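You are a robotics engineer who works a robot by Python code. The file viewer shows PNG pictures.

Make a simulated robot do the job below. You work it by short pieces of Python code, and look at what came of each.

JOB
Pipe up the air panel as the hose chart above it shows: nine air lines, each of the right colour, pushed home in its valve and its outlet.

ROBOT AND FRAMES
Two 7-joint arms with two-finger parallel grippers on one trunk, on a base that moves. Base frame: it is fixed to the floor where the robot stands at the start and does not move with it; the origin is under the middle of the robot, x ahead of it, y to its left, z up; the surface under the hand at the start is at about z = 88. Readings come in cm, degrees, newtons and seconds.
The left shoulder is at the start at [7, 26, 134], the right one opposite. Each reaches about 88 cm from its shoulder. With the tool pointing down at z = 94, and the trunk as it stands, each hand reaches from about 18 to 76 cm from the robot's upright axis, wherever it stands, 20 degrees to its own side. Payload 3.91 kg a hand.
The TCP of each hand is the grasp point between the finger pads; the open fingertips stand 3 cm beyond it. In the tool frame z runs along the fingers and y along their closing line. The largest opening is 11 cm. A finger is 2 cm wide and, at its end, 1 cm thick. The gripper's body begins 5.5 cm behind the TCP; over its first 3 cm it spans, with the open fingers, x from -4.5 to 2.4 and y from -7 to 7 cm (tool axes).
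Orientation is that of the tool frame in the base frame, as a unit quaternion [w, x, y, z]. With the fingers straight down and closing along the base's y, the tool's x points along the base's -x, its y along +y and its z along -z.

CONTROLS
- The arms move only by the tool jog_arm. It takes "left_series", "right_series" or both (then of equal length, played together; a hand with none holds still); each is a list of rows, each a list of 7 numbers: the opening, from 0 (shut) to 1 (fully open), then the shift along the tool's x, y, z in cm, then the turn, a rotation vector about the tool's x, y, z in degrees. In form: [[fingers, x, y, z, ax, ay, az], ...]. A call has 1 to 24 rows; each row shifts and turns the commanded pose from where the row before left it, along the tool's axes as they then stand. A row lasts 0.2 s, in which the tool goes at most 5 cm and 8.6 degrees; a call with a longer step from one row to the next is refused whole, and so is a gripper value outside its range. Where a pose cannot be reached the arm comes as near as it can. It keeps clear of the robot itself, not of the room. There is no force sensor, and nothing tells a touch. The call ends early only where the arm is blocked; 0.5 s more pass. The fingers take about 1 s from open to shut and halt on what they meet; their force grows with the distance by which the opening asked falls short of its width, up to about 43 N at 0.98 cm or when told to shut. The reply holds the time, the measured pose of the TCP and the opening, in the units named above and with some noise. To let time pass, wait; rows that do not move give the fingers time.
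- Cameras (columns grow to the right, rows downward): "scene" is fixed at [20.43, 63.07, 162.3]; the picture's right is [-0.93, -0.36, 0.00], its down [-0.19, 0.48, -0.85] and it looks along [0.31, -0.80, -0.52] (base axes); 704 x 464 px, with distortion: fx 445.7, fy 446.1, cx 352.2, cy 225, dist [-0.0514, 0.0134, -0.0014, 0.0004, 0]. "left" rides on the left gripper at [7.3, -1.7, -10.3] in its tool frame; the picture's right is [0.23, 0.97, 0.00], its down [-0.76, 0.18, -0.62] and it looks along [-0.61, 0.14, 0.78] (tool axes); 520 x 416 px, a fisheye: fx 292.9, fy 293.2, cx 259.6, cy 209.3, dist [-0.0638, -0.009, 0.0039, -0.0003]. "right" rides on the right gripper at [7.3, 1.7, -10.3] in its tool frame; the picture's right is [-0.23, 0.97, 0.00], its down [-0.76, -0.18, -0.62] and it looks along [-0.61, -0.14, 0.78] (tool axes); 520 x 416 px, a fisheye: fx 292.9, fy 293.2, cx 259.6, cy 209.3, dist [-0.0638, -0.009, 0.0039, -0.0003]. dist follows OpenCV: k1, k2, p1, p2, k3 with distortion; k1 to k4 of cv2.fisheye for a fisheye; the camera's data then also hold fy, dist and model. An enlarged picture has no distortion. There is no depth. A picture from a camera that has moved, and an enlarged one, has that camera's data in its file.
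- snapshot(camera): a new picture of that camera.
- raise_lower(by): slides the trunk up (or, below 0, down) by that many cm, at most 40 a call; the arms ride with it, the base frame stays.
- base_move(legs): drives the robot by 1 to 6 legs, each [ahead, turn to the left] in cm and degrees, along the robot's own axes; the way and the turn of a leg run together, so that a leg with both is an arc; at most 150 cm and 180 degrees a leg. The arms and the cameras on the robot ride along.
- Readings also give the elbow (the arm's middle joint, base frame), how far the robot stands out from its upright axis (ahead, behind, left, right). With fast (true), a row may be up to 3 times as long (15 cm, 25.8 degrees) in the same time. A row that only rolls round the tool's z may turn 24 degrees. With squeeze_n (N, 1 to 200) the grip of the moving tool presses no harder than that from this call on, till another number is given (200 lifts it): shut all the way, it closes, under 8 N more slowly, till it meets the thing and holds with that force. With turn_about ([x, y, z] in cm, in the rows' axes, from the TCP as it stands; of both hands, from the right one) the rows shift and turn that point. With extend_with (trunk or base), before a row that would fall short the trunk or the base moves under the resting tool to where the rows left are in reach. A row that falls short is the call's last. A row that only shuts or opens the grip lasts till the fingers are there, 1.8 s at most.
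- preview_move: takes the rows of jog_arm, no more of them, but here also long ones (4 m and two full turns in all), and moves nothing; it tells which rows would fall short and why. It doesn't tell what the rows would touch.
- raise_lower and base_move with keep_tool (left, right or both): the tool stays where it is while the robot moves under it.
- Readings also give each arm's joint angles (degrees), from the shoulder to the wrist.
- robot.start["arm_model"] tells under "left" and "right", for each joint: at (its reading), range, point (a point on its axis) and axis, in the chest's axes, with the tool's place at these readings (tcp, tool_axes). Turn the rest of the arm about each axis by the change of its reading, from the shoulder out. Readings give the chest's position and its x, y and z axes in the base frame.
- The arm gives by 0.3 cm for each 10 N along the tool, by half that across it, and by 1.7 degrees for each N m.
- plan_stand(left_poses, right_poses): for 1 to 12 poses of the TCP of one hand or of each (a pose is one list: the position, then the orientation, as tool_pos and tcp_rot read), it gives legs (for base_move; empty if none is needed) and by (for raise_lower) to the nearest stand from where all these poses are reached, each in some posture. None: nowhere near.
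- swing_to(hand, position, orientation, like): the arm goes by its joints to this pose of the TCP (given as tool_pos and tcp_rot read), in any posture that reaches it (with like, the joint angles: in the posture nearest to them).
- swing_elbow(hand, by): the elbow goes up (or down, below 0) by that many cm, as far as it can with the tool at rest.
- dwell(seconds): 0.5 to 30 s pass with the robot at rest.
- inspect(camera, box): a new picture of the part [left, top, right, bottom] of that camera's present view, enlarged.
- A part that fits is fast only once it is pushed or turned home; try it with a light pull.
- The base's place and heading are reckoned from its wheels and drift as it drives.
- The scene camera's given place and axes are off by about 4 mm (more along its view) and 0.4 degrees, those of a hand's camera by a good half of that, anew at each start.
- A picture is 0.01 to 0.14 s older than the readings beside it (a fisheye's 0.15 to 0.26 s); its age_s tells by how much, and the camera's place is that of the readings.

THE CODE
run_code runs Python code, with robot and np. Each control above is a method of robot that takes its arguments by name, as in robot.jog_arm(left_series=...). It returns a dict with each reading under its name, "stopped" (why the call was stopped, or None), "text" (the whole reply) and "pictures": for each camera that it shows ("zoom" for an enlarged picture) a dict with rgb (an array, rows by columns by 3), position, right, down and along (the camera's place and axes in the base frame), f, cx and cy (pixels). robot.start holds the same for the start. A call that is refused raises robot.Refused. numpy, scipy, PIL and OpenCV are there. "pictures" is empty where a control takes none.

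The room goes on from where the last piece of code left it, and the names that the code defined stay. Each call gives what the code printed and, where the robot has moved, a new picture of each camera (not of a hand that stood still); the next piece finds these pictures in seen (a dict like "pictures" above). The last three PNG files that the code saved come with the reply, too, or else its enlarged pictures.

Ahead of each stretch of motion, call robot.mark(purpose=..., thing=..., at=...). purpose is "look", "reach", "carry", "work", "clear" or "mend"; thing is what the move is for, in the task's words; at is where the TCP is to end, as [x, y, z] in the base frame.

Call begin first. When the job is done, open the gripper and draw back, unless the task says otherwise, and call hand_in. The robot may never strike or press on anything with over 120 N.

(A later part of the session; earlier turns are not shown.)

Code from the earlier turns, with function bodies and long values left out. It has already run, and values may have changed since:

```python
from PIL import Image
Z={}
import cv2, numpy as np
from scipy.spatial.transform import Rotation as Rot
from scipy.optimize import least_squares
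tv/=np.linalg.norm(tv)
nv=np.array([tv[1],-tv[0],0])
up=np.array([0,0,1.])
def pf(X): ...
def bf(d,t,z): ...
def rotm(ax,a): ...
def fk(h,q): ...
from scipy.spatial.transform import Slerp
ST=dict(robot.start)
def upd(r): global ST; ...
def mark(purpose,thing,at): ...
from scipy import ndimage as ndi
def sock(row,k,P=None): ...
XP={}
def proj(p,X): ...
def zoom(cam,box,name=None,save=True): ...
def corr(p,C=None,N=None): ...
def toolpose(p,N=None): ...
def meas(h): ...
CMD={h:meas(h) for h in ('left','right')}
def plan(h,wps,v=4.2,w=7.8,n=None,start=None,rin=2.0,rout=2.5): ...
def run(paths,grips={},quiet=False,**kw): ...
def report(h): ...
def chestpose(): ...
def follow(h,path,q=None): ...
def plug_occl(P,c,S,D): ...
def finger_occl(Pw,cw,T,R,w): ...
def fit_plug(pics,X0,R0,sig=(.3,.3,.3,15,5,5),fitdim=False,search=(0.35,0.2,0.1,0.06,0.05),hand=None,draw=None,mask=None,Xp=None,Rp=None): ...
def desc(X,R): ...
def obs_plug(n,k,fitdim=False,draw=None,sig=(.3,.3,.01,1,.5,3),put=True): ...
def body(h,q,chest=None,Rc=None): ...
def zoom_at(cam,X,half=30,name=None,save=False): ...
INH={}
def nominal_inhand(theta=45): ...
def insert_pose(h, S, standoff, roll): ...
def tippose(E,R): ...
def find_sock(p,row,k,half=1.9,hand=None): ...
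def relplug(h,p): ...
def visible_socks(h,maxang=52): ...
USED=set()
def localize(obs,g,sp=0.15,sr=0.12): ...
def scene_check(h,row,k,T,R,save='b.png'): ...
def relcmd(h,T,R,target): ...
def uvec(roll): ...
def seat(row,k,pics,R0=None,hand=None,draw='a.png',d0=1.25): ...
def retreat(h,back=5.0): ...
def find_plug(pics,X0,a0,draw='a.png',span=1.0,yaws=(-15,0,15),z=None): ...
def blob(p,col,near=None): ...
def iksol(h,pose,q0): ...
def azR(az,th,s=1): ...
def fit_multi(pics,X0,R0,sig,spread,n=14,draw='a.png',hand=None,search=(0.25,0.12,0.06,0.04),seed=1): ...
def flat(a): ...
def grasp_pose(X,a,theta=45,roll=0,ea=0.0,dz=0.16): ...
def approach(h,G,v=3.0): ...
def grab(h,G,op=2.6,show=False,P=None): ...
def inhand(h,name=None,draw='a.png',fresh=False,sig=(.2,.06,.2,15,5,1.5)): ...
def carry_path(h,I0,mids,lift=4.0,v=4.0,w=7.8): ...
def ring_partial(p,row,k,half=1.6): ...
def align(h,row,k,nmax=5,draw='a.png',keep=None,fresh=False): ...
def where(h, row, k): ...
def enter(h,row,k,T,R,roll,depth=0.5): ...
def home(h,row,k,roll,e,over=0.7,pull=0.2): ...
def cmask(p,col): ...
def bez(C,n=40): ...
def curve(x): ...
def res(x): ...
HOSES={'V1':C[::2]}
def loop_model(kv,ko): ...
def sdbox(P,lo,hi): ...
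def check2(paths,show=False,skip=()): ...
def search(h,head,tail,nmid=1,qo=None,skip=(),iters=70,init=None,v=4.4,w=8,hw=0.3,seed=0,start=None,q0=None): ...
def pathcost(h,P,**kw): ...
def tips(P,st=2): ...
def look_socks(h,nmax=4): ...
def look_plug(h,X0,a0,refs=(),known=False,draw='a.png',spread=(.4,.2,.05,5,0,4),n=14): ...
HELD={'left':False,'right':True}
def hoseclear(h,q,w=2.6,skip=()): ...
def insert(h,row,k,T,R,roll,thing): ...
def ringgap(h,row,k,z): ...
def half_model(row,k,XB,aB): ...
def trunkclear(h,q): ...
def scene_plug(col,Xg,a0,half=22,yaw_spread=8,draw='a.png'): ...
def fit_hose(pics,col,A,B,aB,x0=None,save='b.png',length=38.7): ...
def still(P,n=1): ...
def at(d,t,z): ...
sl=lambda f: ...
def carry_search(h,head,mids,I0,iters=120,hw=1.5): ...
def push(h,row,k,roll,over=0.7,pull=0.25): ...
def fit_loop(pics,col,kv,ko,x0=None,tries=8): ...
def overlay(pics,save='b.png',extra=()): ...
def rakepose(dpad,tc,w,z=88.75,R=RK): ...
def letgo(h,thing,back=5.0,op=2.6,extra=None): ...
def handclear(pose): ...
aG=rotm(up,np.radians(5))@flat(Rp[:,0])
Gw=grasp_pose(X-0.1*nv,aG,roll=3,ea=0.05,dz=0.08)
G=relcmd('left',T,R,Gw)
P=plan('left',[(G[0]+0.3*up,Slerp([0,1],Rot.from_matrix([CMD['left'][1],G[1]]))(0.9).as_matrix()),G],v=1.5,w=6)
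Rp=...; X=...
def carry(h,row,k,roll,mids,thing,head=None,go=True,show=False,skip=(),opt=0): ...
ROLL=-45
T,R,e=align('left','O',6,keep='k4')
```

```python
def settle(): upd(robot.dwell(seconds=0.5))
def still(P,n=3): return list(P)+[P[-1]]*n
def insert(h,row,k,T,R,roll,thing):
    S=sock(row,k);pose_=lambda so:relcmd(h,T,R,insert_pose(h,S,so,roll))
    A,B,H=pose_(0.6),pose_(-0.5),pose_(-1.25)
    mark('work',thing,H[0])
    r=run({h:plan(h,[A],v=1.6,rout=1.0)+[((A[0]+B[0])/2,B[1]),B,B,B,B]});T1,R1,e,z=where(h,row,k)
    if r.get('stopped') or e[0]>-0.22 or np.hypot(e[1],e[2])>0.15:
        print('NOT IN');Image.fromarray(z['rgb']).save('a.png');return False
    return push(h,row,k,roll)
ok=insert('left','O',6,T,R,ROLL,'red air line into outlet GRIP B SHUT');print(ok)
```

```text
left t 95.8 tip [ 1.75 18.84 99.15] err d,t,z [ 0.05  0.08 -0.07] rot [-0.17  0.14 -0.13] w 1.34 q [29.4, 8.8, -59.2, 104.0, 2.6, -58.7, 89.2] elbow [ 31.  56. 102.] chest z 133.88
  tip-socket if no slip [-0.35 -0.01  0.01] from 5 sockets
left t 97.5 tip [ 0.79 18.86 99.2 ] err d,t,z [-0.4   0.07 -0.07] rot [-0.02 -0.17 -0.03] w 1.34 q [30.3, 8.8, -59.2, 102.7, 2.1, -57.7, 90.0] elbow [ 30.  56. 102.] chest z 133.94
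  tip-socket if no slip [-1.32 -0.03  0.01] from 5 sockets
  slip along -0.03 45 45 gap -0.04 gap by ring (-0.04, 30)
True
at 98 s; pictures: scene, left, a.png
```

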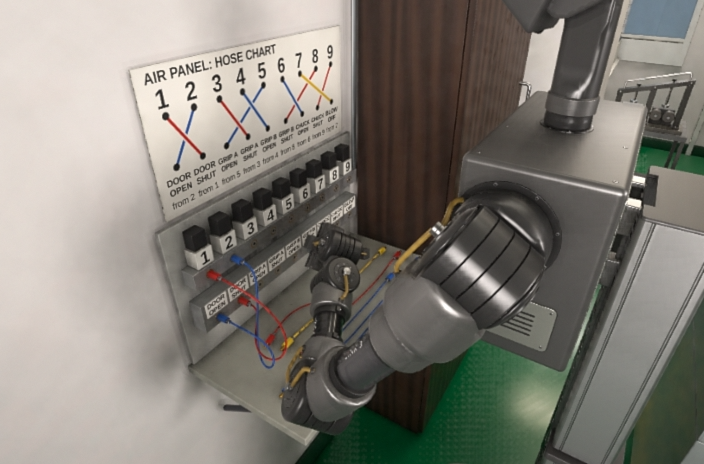

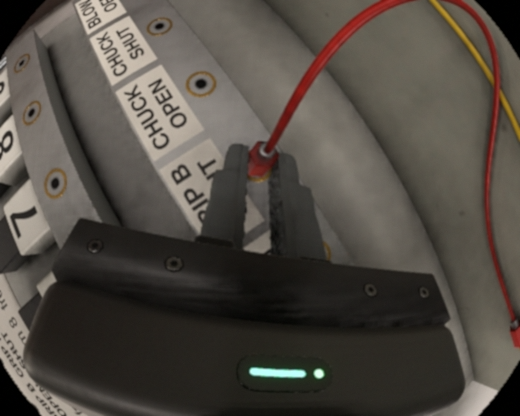

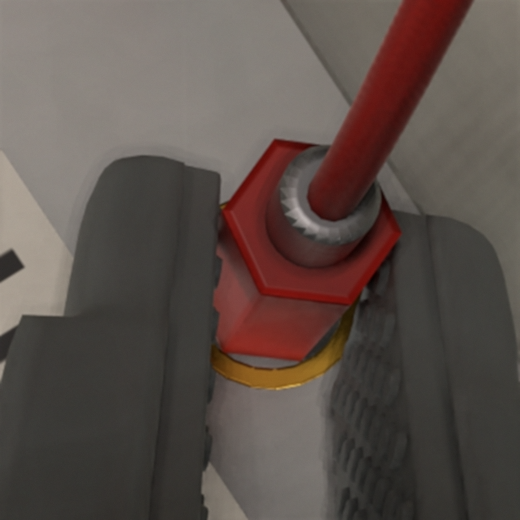

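```python
HELD['left']=False
pl=zoom('left',[250,0,520,360]);pr=zoom('right',[120,20,320,160]);ps=zoom('scene',[240,255,360,365],'c')
XL9,RL9,_=scene_plug('red',bf(6,42,88.6),rotm(up,np.radians(15))@tv,half=10)
def fit_curve(pics,col,A,a0,B,aB,ctrl,tries=10,sd=3):
    DTs=[ndi.distance_transform_edt(~cmask(p,col)) for p in pics];Q=[corr(p) for p in pics];x0=np.r_[6,np.ravel(ctrl),6]
    def curve(x): return bez([A,A+a0*x[0]]+[bf(*c) for c in x[1:-1].reshape(-1,3)]+[B-aB*x[-1],B],70)
    def res(x):
        C=curve(x);out=[]
        for q,D in zip(Q,DTs):
            u=proj(q,C[2:-2]);H,W=D.shape;ins=(u[:,0]>0)&(u[:,0]<W)&(u[:,1]>0)&(u[:,1]<H)&((C[2:-2]-q['position'])@q['along']>1)
            out.append(np.minimum(2,ndi.map_coordinates(D,np.nan_to_num(u[:,::-1].T),order=1,mode='nearest')*ins*np.linalg.norm(C[2:-2]-q['position'],axis=1)/q['f']))
        return np.concatenate(out+[[np.linalg.norm(np.diff(C,axis=0),axis=1).sum()-38.7],(x-x0)*0.02,np.maximum(0,88.2-C[:,2])])
    g=np.random.default_rng(0);best=None
    for j in range(tries):
        s=least_squares(res,x0+g.normal(size=len(x0))*sd*(j>0),loss='soft_l1',f_scale=0.3,diff_step=1e-3,max_nfev=40)
        if best is None or s.cost<best.cost:best=s
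    C=curve(best.x);print(col,round(best.cost,2),np.array([pf(c) for c in C[::7]]).round(0).astype(int).tolist());return C
HOSES['O6']=fit_curve([pl,pr],'red',sock('O',6)-3.2*nv,-nv,XL9-2*flat(RL9[:,0]),flat(RL9[:,0]),[(14,16,92),(14,20,84),(4,28,89)])
overlay([pl,pr])
aY=rotm(up,np.radians(0.7))@-tv
G=grasp_pose(XP['R7'],aY,dz=0.08);preL=(G[0]-8*G[1][:,2]+1.0*up-1.0*nv,G[1])
Rt=retreat('left',5)
W=search('left',[],[preL],nmid=1,init=[3,0,4,0,0,0],iters=80,hw=2,qo=np.array(ST['right_joint angles']),start=Rt,q0=follow('left',[Rt])[0][0])
P=plan('left',W,v=4.5,w=8,start=Rt);print(tips(P));check2({'left':[Rt]+P+plan('left',[G],start=preL)},True)
```

```text
blob [ 5.58 41.67 88.66] fit [ 5.59 41.85 88.64] yaw(from +t toward the panel) -14.2 pitch 0.6 roll 1.8 80 71
red 0.06 [[3, 19, 99], [8, 18, 98], [11, 17, 96], [12, 18, 93], [12, 19, 91], [11, 21, 89], [8, 23, 88], [6, 26, 88], [4, 30, 88], [4, 35, 89]]
search 5.9 [[1.0, 2.0, 4.0, -1.0, 1.0, 7.0]]
[[5, 21, 102], [6, 18, 102], [7, 16, 102], [8, 13, 101], [8, 10, 100], [9, 7, 98], [10, 5, 96], [10, 3, 95]]
left 20 rows {'cab': 12.0, 'panel': 3.7, 'shelf': 3.3, 'trunk': 10.6, 'margin': 3.5, 'err': 0.0} hose (-0.7, 'cam', 'O6@d10') row 18 end q [ 57. -20. -80.  41. -42.  -4.  42.] elbow [ 22.  38. 115.]
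    [(3.1, 'finger'), (2.9, 'finger'), (2.3, 'finger'), (1.8, 'finger'), (1.3, 'finger'), (1.4, 'finger'), (2.1, 'finger'), (2.8, 'finger'), (3.3, 'finger'), (3.6, 'fore'), (2.7, 'hand'), (2.4, 'hand'), (3.0, 'elbow'), (3.1, 'elbow'), (2.3, 'cam'), (1.8, 'cam'), (0.5, 'cam'), (-0.7, 'cam'), (0.7, 'cam'), (1.6, 'cam')]
arm to arm 16.6 | every row is in reach
at 98 s; pictures: scene, c.png, a.png, b.png
```

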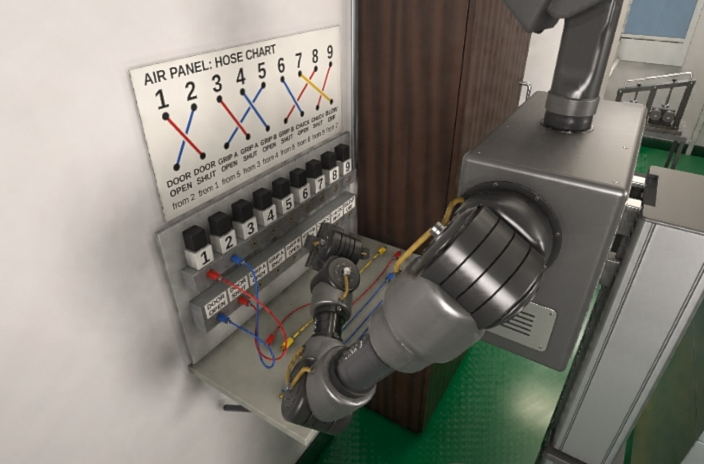

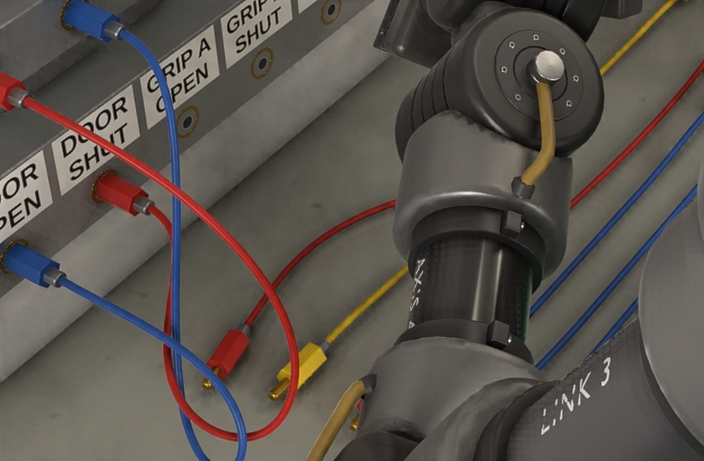

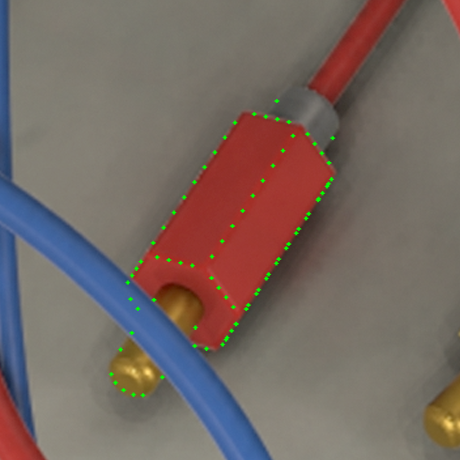

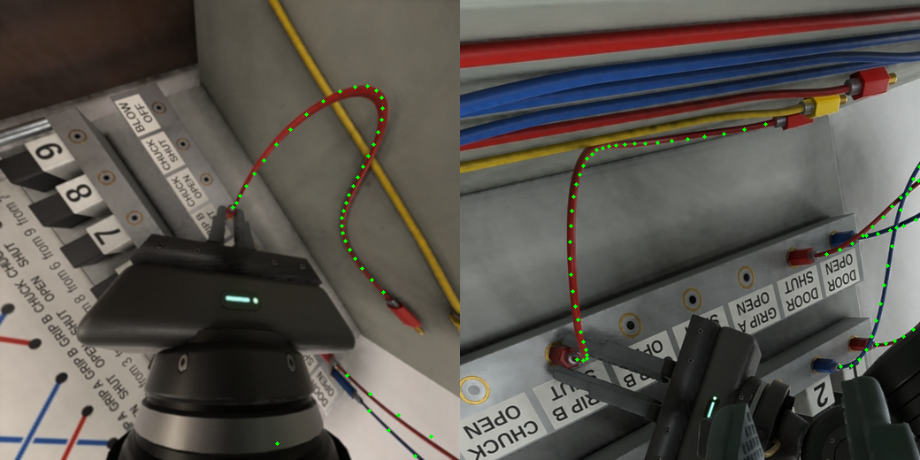

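```python
preL=(G[0]+3.0*tv+6.0*up-0.8*nv,G[1])
W=search('left',[],[preL],nmid=1,init=[2,1,5,0,0,0],iters=80,hw=2,qo=np.array(ST['right_joint angles']),start=Rt,q0=follow('left',[Rt])[0][0])
P=plan('left',W,v=4.5,w=8,start=Rt);print(tips(P))
def descend(h,G,start=None):
    st=start or CMD[h];return plan(h,[(G[0]+0.35*(st[0]-G[0])*[1,1,0]*0.6+2.2*up,G[1]),G],v=2.6,rout=3.5,start=st)
if check2({'left':[Rt]+P+descend('left',G,preL)},True):
    letgo('left','red air line in GRIP B SHUT',extra=Rt)
    mark('reach','yellow air line for BLOW OFF, right plug',G[0])
    r=run({'left':still(P)},{'left':2.6/11})
    X,Rp,T,R=look_plug('left',XP['R7'],aY,refs=('R4','R5'),known=False,spread=(.3,.2,.05,3,0,3))
```

```text
search 7.1 [[-0.0, 5.0, 4.0, 2.0, -1.0, 1.0]]
[[5, 21, 102], [6, 19, 102], [6, 17, 102], [7, 15, 102], [8, 12, 100], [9, 7, 98], [9, 3, 96], [10, 1, 95]]
left 21 rows {'cab': 12.0, 'panel': 3.7, 'shelf': 3.3, 'trunk': 10.6, 'margin': 3.4, 'err': 0.0} hose (0.1, 'cam', 'O6@d10') row 18 end q [ 57. -20. -79.  41. -42.  -5.  41.] elbow [ 22.  38. 115.]
    [(3.1, 'finger'), (3.0, 'finger'), (2.6, 'finger'), (2.3, 'finger'), (2.0, 'finger'), (1.5, 'finger'), (1.4, 'finger'), (1.8, 'finger'), (2.5, 'finger'), (3.3, 'finger'), (3.0, 'hand'), (2.5, 'hand'), (2.8, 'elbow'), (2.1, 'cam'), (0.8, 'cam'), (0.8, 'cam'), (0.6, 'cam'), (0.1, 'cam'), (0.8, 'cam'), (1.3, 'cam'), (1.6, 'cam')]
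arm to arm 16.6 | every row is in reach
left t 103.0 tip [ 9.8   0.84 94.82] err d,t,z [-0.01  0.15  0.07] rot [-0.2  -0.17 -0.08] w 2.61 q [58.2, -10.4, -74.3, 63.0, -49.7, -14.5, 50.9] elbow [ 19.  43. 115.] chest z 134.07
refs 1 1 nu [-0.09  0.01  0.06  0.01 -0.04 -0.03] worst 0.3 | plug [ 9.6  -2.17 88.69] yaw(from +t toward the panel) -177.4 pitch 0.7 roll -0.5 79 68 | tool-cmd [0.06 0.12 0.13]
at 103 s; pictures: scene, left, a.png
```

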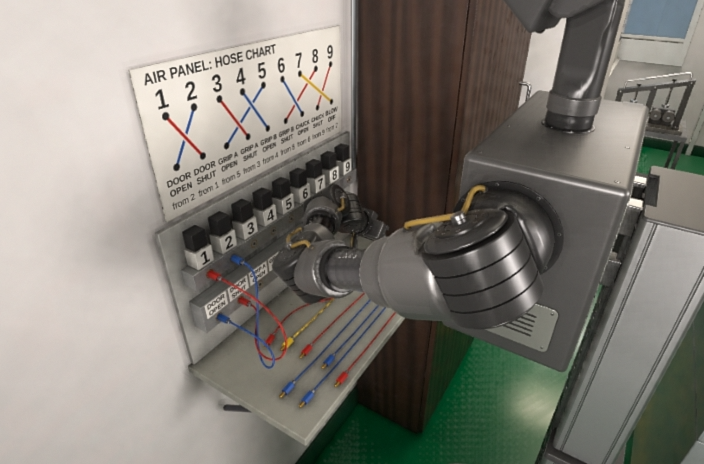

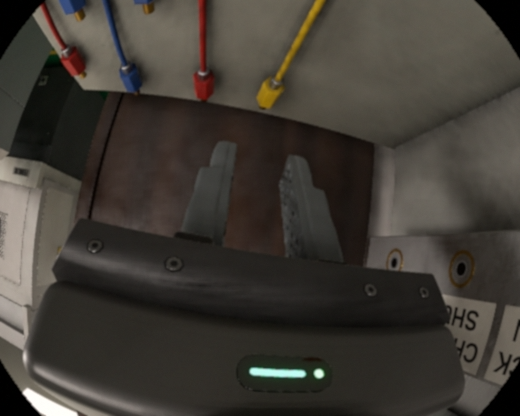

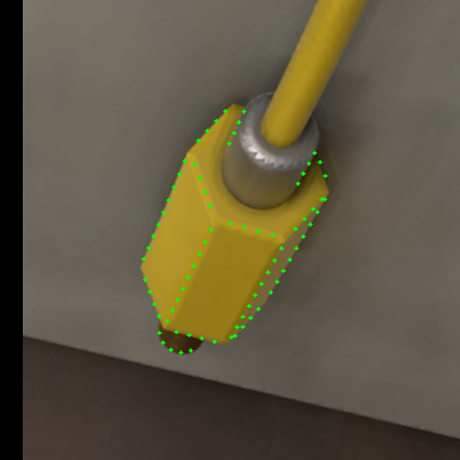

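```python
def pick(h,X,a,T,R,roll=0,op=2.6,ea=0.05,dz=0.08,P=None,skip=()):
    G=relcmd(h,T,R,grasp_pose(X,a,roll=roll,ea=ea,dz=dz));P=descend(h,G) if P is None else P(G)
    if not check2({h:P},skip=skip):return False
    r=run({h:P+[G,G]},{h:[op/11]*(len(P)+1)+[0]});HELD[h]=True
    if r.get('stopped'):return False
    p,Xh,Rp=inhand(h,fresh=True,sig=(.25,.06,.2,15,5,3));x,ri=INH[h];e=(x-[0,0,3])@nominal_inhand()[1]
    return 1.1<ST[h+'_width']<1.45 and -0.4<e[0]<0.4 and e[2]>-0.3
ok=pick('left',X,-tv,T,R);print(ok)
if ok:
    ROLL=-50
    A=carry('left','O',9,ROLL,[(9,-0.5,97,0.5)],'yellow air line to outlet BLOW OFF',go=False,show=True)
```

```text
left 5 rows {'cab': 12.0, 'panel': 3.9, 'shelf': 3.2, 'trunk': 12.4, 'margin': 3.1, 'err': 0.0} hose (0.1, 'cam', 'O6@d10') row 2 end q [ 56. -20. -79.  40. -43.  -4.  40.] elbow [ 22.  37. 115.]
arm to arm 16.7 | every row is in reach
left t 105.1 tip [ 9.47 -2.19 88.75] err d,t,z [-0.08  0.14  0.11] rot [-0.06 -0.16 -0.11] w 1.34 q [56.1, -19.4, -78.8, 41.0, -42.8, -5.1, 40.1] elbow [ 22.  38. 115.] chest z 134.07
in hand: centre from fingertip (along,side,up) [-0.04 -0.02 -0.05] rot(roll,pitch,yaw) [-0.67  0.45 -0.63] 39 39
True
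[[10, -2, 90], [10, -1, 93], [9, -1, 95], [9, -1, 96], [8, -1, 97], [7, 0, 98], [6, 0, 99], [5, 0, 99]]
left 16 rows {'cab': 11.1, 'panel': 4.3, 'shelf': 4.7, 'trunk': 1.0, 'margin': 3.6, 'err': 0.0} hose (0.9, 'cam', 'O6@d11') row 1 end q [ 31. -19. -60.  70.  17. -44.  75.] elbow [ 32.  38. 105.]
    [(0.9, 'cam'), (1.1, 'cam'), (2.0, 'stalk'), (3.1, 'stalk'), (3.8, 'elbow'), (4.2, 'elbow'), (4.8, 'elbow'), (5.3, 'hand'), (5.9, 'hand'), (6.6, 'hand'), (7.0, 'hand'), (7.3, 'hand'), (7.7, 'hand'), (8.1, 'hand'), (8.2, 'hand'), (7.2, 'hand')]
arm to arm 7.4 | every row is in reach
at 105 s; pictures: scene, left, a.png
```

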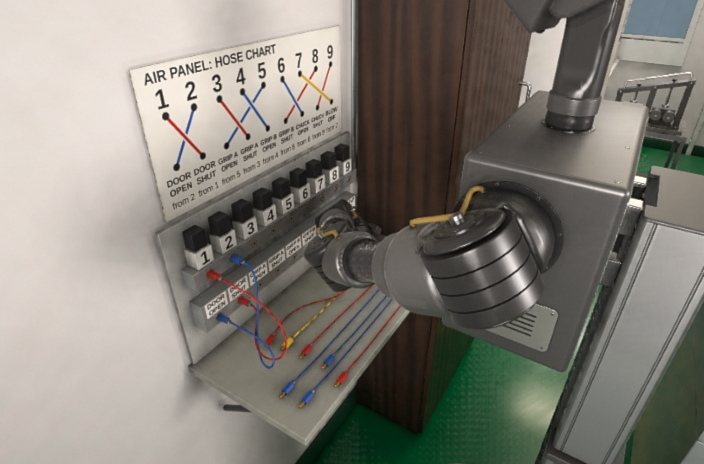

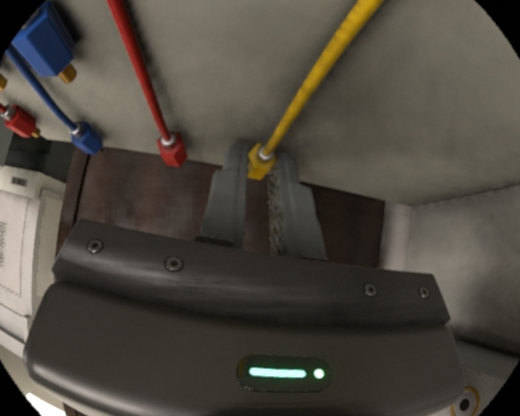

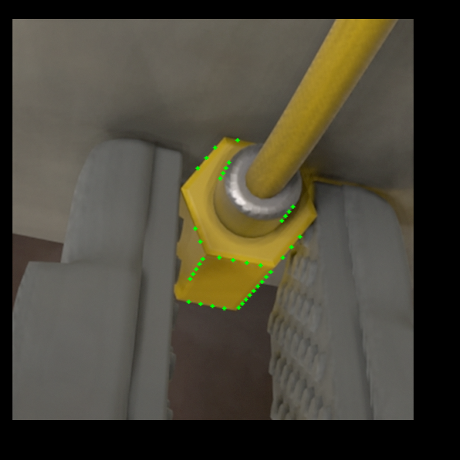

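```python
def selfclear(qr,ql):
    chest,Rc=chestpose();O=[]
    for h,q in (('right',qr),('left',ql)):
        B=body(h,q);x,R,_,_=fk(h,q);B+=[('f',Rc@(x+R[:,2]*z)+chest,2.4) for z in(-3,1.5)]
        O.append((np.array([b[1] for b in B]),np.array([b[2] for b in B])))
    (a,ra),(b,rb)=O
    return float((np.linalg.norm(a[:,None]-b[None],axis=2)-ra[:,None]-rb[None]).min())
A=carry('left','O',9,-55,[(9,-0.5,97,0.5)],'yellow air line to outlet BLOW OFF');ROLL=-55
```

```text
[[10, -2, 90], [10, -1, 93], [10, -1, 95], [9, -1, 96], [8, -1, 97], [7, 0, 98], [6, 0, 99], [6, 0, 99]]
left 17 rows {'cab': 11.4, 'panel': 4.3, 'shelf': 4.6, 'trunk': -0.4, 'margin': 3.5, 'err': 0.0} hose (0.9, 'cam', 'O6@d11') row 1 end q [ 28. -20. -57.  71.  15. -39.  75.] elbow [ 33.  38. 104.]
arm to arm 1.3 | every row is in reach
left t 109.5 tip [ 5.45  0.07 98.95] err d,t,z [ 0.05  0.04 -0.13] rot [-0.12  0.06 -0.07] w 1.34 q [35.7, -12.6, -78.5, 78.8, 23.2, -48.4, 93.4] elbow [ 30.  42. 105.] chest z 134.04
in hand: centre from fingertip (along,side,up) [ 0.   -0.02 -0.06] rot(roll,pitch,yaw) [ 0.18  0.65 -0.87] 40 39
['target n=25 off(-0.11,+0.02)'] nu [-0.03 -0.1   0.02 -0.01 -0.   -0.02] worst 0.0
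tip-socket (d,t,z) [ 3.02 -0.11 -0.1 ] axis err (t,z) deg [-0.18 -0.07]
at 110 s; pictures: scene, left, a.png
```

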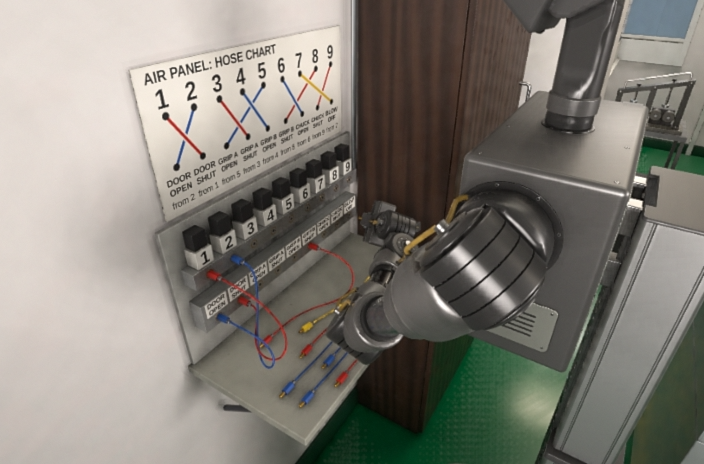

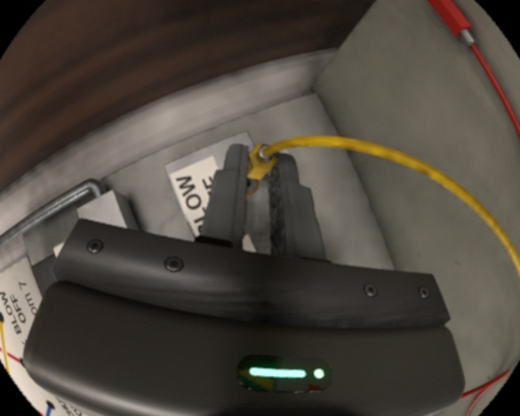

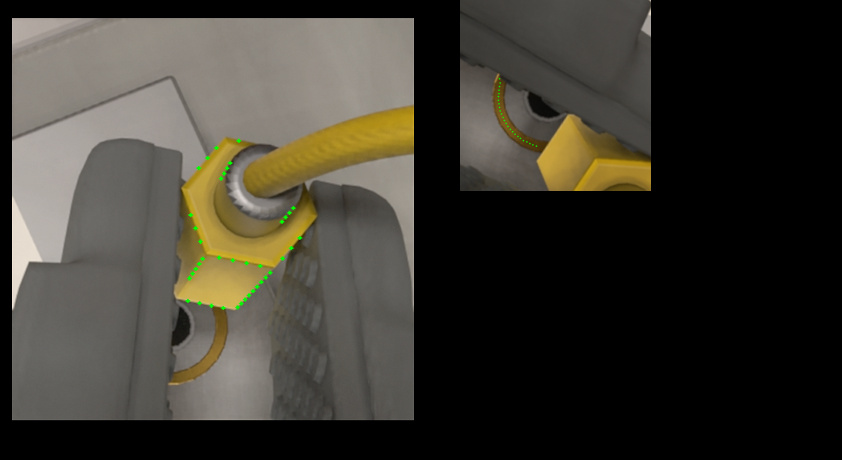

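```python
T,R,e=A;scene_check('left','O',9,T,R)
ok=insert('left','O',9,T,R,ROLL,'yellow air line into outlet BLOW OFF');print(ok)
zoom('scene',[240,225,420,375],'c')
```

```text
scene: plug off [ 0.03 -0.01 -0.01] 26 10 socket off [-0.01 -0.01  0.02] 0.81
left t 111.2 tip [ 1.93  0.18 99.05] err d,t,z [ 0.04  0.07 -0.13] rot [-0.13  0.28 -0.13] w 1.34 q [37.5, -13.1, -74.1, 73.8, 16.9, -44.5, 96.4] elbow [ 28.  42. 106.] chest z 134.05
  tip-socket if no slip [-0.57  0.09  0.  ] from 0 sockets
left t 113.0 tip [ 0.96  0.12 99.12] err d,t,z [-0.43 -0.03 -0.1 ] rot [ 0.11  0.16 -0.07] w 1.34 q [38.4, -13.2, -73.6, 72.3, 15.7, -43.5, 97.6] elbow [ 28.  42. 106.] chest z 133.92
  tip-socket if no slip [-1.45  0.04  0.03] from 0 sockets
  slip along -0.01 39 35 gap -0.2 gap by ring None
True
at 113 s; pictures: scene, left, b.png, a.png, c.png
```

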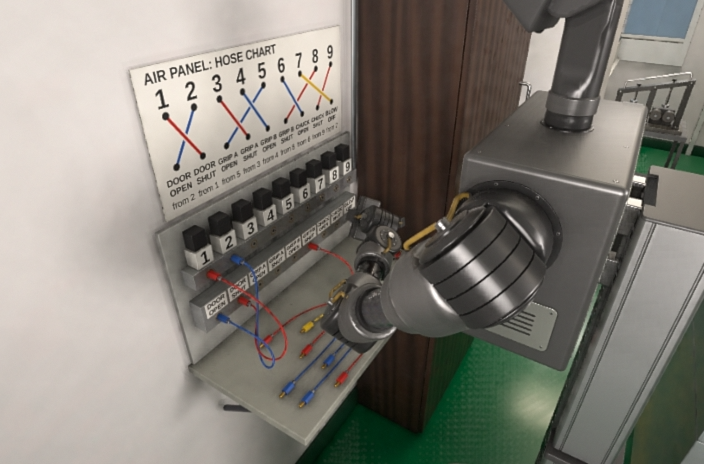

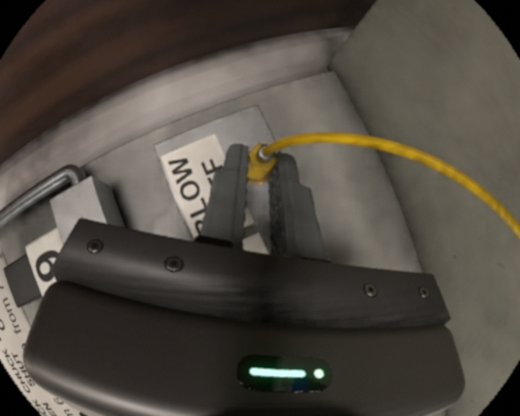

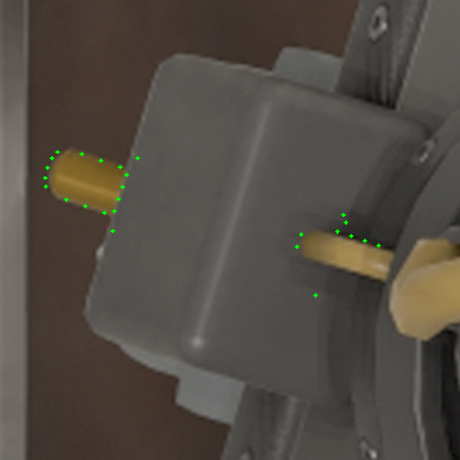

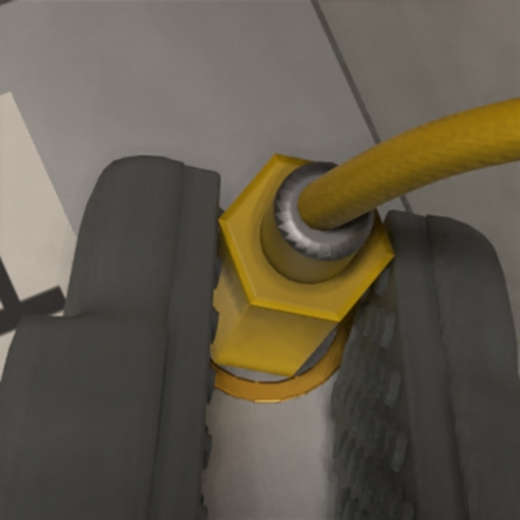

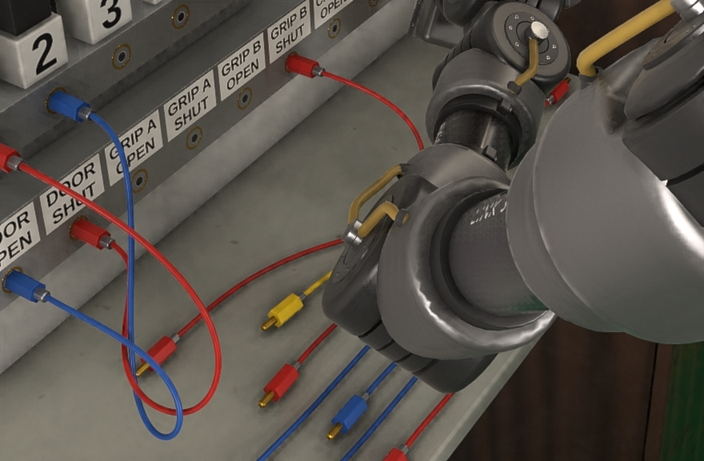

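```python
HELD['left']=False
def push(h,row,k,roll,over=0.75,pull=0.15):
    u=uvec(roll);B=CMD[h];H=(B[0]+0.75*nv,B[1]);Pl=(H[0]-nv*pull+0.04*u,H[1])
    P=[(B[0]+nv*(0.75+over)*s-0.2*u*s,B[1]) for s in (0.3,0.6,0.85,1,1)]+[(H[0]+nv*0.25-0.05*u,H[1]),Pl,Pl,Pl]
    r=run({h:P});T1,R1,e,z=where(h,row,k)
    x,ri=INH[h];X,Rp,i=fit_plug([z],T1+R1@x,R1@ri,sig=(.15,.04,.06,4,.3,.3),hand=(T1,R1,ST[h+'_width']+0.14),search=(0.06,0.04))
    rg=ringgap(h,row,k,z)
    print('  slip along',round(float((R1.T@(X-T1)-x)@ri[:,0]),2),i['n'],i['inl'],'gap',round(pf(X)[0]-1.2,2),'gap by ring',rg)
    Image.fromarray(z['rgb']).save('a.png')
    ok=e[0]<-1.08 and not r.get('stopped')
    if ok:USED.add((row,k))
    return ok
XL7,RL7,_=scene_plug('yellow',bf(10,35.5,88.6),rotm(up,np.radians(-10))@tv,half=10,draw=None)
XL9,RL9,_=scene_plug('red',bf(5,42,88.6),tv,half=8,draw=None)
pl=zoom('left',[250,60,520,400]);pr=zoom('right',[0,20,300,230])
HOSES['O9']=fit_curve([pl,pr],'yellow',sock('O',9)-3.2*nv,-nv,XL7-2*flat(RL7[:,0]),flat(RL7[:,0]),[(13,4,96),(14,12,87),(12,22,88)])
HOSES['O6']=fit_curve([Z['c'],pr],'red',sock('O',6)-3.2*nv,-nv,XL9-2*flat(RL9[:,0]),flat(RL9[:,0]),[(14,16,92),(14,20,84),(4,28,89)],tries=6,sd=2)
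overlay([pl,pr])
G=grasp_pose(XP['R5'],-tv,dz=0.08);preL=(G[0]+3.0*tv+6.0*up-1.5*nv,G[1])
Rt=retreat('left',5)
W=search('left',[],[preL],nmid=1,init=[2,0,2,0,0,0],iters=80,hw=2,qo=np.array(ST['right_joint angles']),start=Rt,q0=follow('left',[Rt])[0][0])
P=plan('left',W,v=4.5,w=8,start=Rt);print(tips(P));check2({'left':[Rt]+P+descend('left',G,preL)},True)
```

```text
blob [10.25 33.98 88.66] fit [10.28 33.89 88.66] yaw(from +t toward the panel) 6.3 pitch -0.9 roll -1.4 84 75
blob [ 5.12 41.99 88.66] fit [ 5.07 42.39 88.61] yaw(from +t toward the panel) -0.9 pitch -0.2 roll -5.7 79 63
yellow 0.01 [[3, 0, 99], [6, 1, 98], [8, 2, 97], [10, 5, 94], [11, 9, 92], [11, 13, 90], [11, 17, 89], [11, 21, 88], [11, 25, 88], [11, 29, 89]]
red 9.28 [[3, 19, 99], [6, 18, 99], [10, 17, 97], [12, 17, 94], [12, 19, 91], [10, 22, 89], [8, 26, 88], [6, 30, 88], [6, 32, 88], [5, 35, 89]]
search 5.4 [[0.0, 1.0, 2.0, 7.0, -9.0, -14.0]]
[[5, 3, 101], [6, 3, 101], [8, 2, 101], [9, 2, 100], [11, 2, 100], [13, 1, 98], [15, 1, 96], [16, 0, 95]]
left 21 rows {'cab': 11.5, 'panel': 8.6, 'shelf': 3.3, 'trunk': 6.3, 'margin': 7.3, 'err': 0.0} hose (-1.0, 'hand', 'O9@d10') row 21 end q [ 59. -16. -94.  58. -34.  -8.  58.] elbow [ 21.  40. 115.]
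    [(2.8, 'finger'), (2.7, 'finger'), (2.6, 'finger'), (2.5, 'finger'), (2.4, 'finger'), (2.3, 'finger'), (2.3, 'finger'), (2.2, 'finger'), (2.0, 'finger'), (1.8, 'finger'), (1.6, 'finger'), (1.7, 'finger'), (2.3, 'finger'), (3.0, 'finger'), (3.6, 'finger'), (3.8, 'finger'), (3.5, 'finger'), (2.1, 'hand'), (0.3, 'hand'), (-0.8, 'hand'), (-1.0, 'hand')]
arm to arm 5.6 | every row is in reach
at 113 s; pictures: scene, b.png
```

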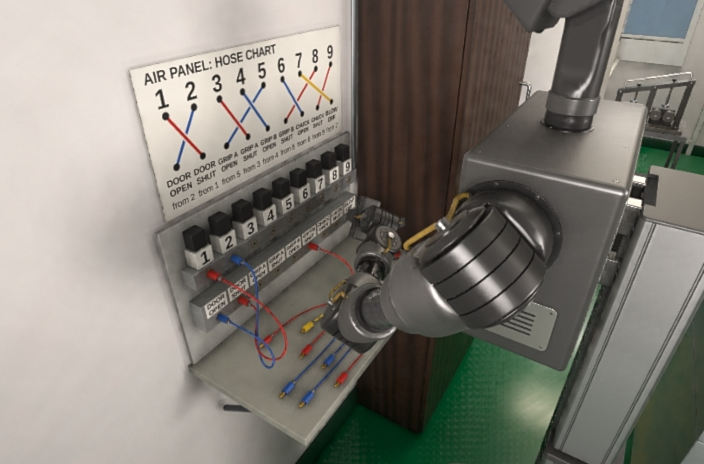

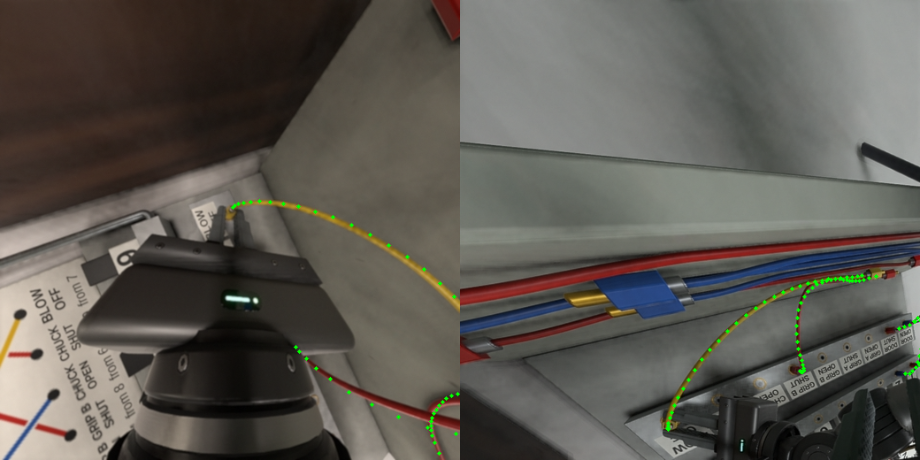

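```python
letgo('left','yellow air line in BLOW OFF',extra=Rt)
mark('reach','red air line for CHUCK SHUT, right plug',G[0])
r=run({'left':still(P)},{'left':2.6/11})
X,Rp,T,R=look_plug('left',XP['R5'],-tv,refs=('R4','R3','R1'),known=False,spread=(.3,.2,.05,3,0,3),draw='b.png')
if np.linalg.norm(X-XP['R5'])<0.9:
    ok=pick('left',X,Rp[:,0],T,R);print(ok)
```

```text
left t 118.1 tip [15.8   0.28 94.69] err d,t,z [-0.05  0.12 -0.05] rot [-0.17 -0.12 -0.02] w 2.65 q [63.2, -8.2, -90.2, 77.4, -40.4, -15.7, 67.5] elbow [ 18.  45. 117.] chest z 133.92
refs 0 2 nu [-0.17 -0.01  0.03 -0.01  0.02 -0.03] worst 0.5 | plug [14.34 -2.82 88.65] yaw(from +t toward the panel) 179.9 pitch 0.7 roll -0.5 79 66 | tool-cmd [0.06 0.14 0.  ]
left 5 rows {'cab': 11.3, 'panel': 8.6, 'shelf': 3.3, 'trunk': 13.6, 'margin': 7.1, 'err': 0.0} hose (-0.9, 'hand', 'O9@d10') row 5 end q [ 59. -16. -94.  58. -34.  -7.  59.] elbow [ 21.  40. 115.]
arm to arm 8.6 | every row is in reach
left t 120.2 tip [14.3  -2.88 88.77] err d,t,z [0.01 0.13 0.04] rot [-0.09 -0.22 -0.04] w 1.33 q [58.6, -15.7, -93.7, 57.6, -34.4, -7.6, 57.7] elbow [ 21.  40. 115.] chest z 133.93
in hand: centre from fingertip (along,side,up) [-0.03 -0.01 -0.08] rot(roll,pitch,yaw) [-0.31 -1.05 -1.56] 42 41
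True
at 120 s; pictures: scene, left, b.png, a.png
```

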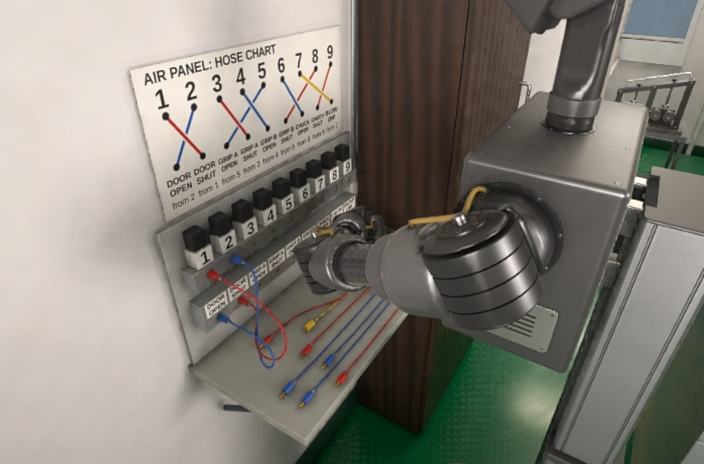

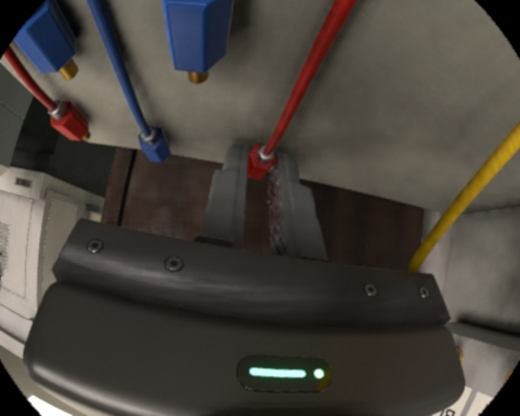

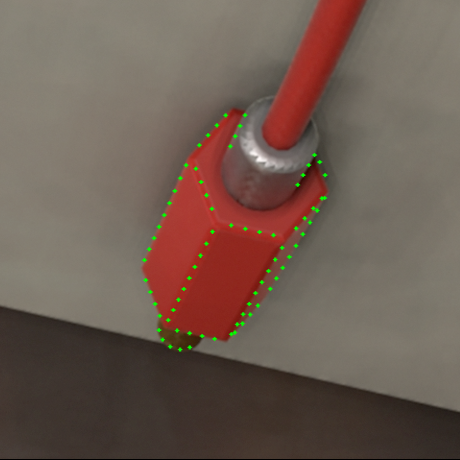

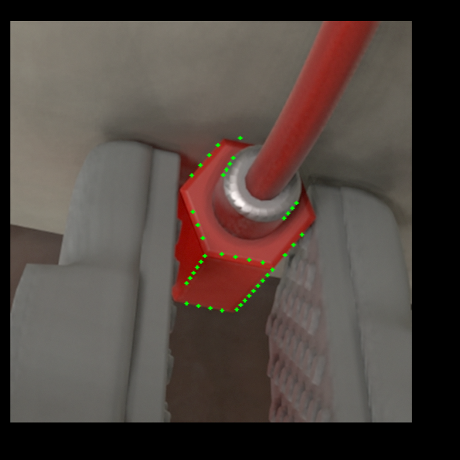

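```python
ROLL=-48
A=carry('left','O',8,ROLL,[(13.5,2,99.5,0.55)],'red air line to outlet CHUCK SHUT',show=True)
```

```text
[[15, -3, 90], [15, -1, 94], [14, 0, 96], [13, 1, 98], [12, 3, 99], [9, 4, 99], [7, 6, 99], [5, 6, 99]]
left 16 rows {'cab': 11.9, 'panel': 4.0, 'shelf': 4.7, 'trunk': 7.1, 'margin': 9.1, 'err': 0.0} hose (0.1, 'hand', 'O9@d10') row 1 end q [ 38.  -6. -69.  84.   7. -53.  96.] elbow [ 27.  47. 105.]
    [(0.1, 'hand'), (2.3, 'hand'), (3.6, 'finger'), (2.9, 'elbow'), (2.6, 'elbow'), (2.5, 'elbow'), (2.7, 'elbow'), (2.7, 'finger'), (2.3, 'plug'), (1.8, 'plug'), (2.0, 'plug'), (2.8, 'plug'), (3.3, 'plug'), (3.3, 'hand'), (3.1, 'hand'), (2.7, 'hand')]
arm to arm 1.9 | every row is in reach
left t 123.9 tip [ 5.39  6.33 98.96] err d,t,z [-0.02  0.08 -0.15] rot [0.01 0.01 0.01] w 1.33 q [37.0, -3.8, -76.7, 91.4, 16.4, -58.2, 94.3] elbow [ 28.  48. 104.] chest z 134.04
in hand: centre from fingertip (along,side,up) [-0.02 -0.02 -0.06] rot(roll,pitch,yaw) [ 0.36  0.57 -1.22] 40 40
['V9 0.93', 'target n=27 off(+0.01,-0.04)'] nu [-0.13 -0.04  0.07 -0.03 -0.01 -0.02] worst 0.2
tip-socket (d,t,z) [ 3.06 -0.04 -0.09] axis err (t,z) deg [-1.1  -1.27]
at 124 s; pictures: scene, left, a.png
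```

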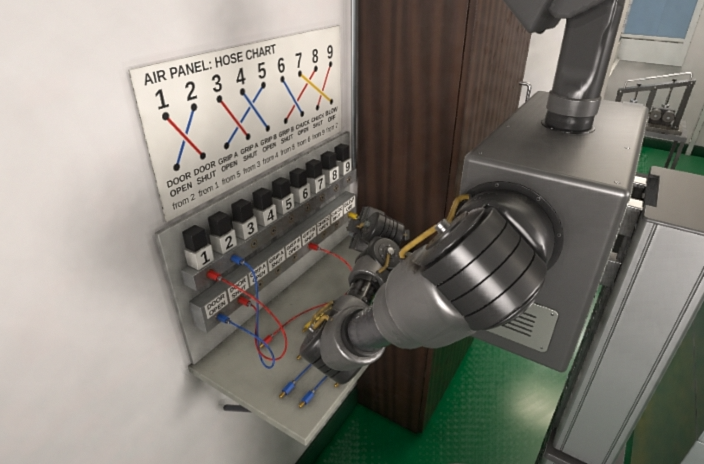

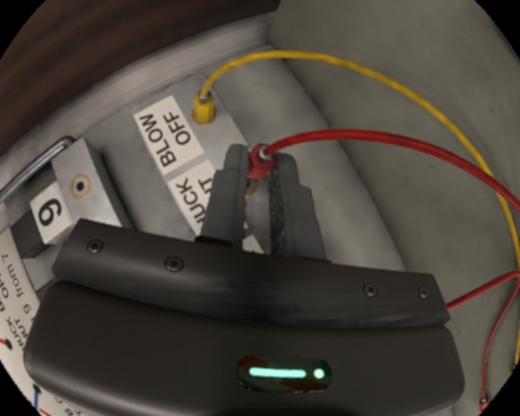

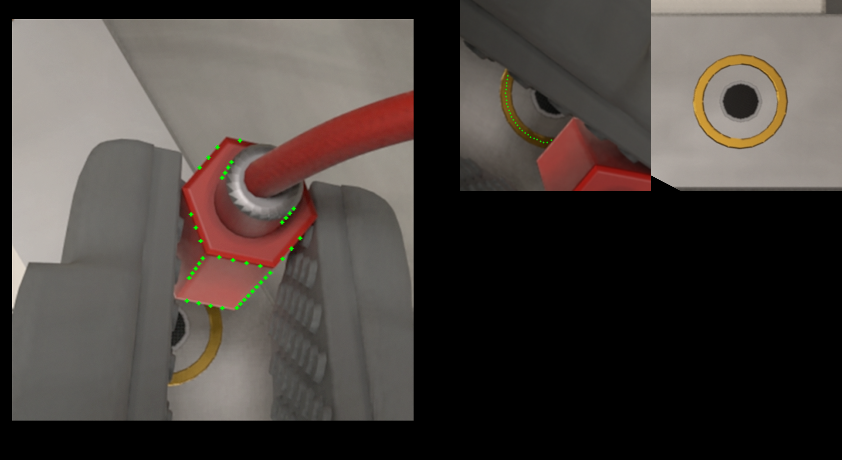

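```python
T,R,e=A
ok=insert('left','O',8,T,R,ROLL,'red air line into outlet CHUCK SHUT');print(ok)
pl=zoom('left',[250,40,520,416],'b');pr=zoom('right',[0,0,330,230],'c')
```

```text
left t 125.6 tip [ 1.94  6.37 99.05] err d,t,z [ 0.09  0.11 -0.09] rot [-0.31 -0.09  0.01] w 1.33 q [38.9, -5.0, -74.3, 85.8, 13.7, -55.3, 95.7] elbow [ 27.  47. 106.] chest z 134.02
  tip-socket if no slip [-0.34 -0.02  0.01] from 2 sockets
left t 127.5 tip [ 0.96  6.35 99.16] err d,t,z [-0.28  0.06 -0.02] rot [-0.15 -0.41  0.01] w 1.33 q [39.0, -5.4, -73.2, 84.4, 13.1, -54.2, 95.3] elbow [ 27.  47. 106.] chest z 134.0
  tip-socket if no slip [-1.32 -0.02  0.01] from 2 sockets
  slip along -0.03 39 38 gap -0.05 gap by ring (0.12, 31)
True
at 128 s; pictures: scene, left, a.png, b.png, c.png
```

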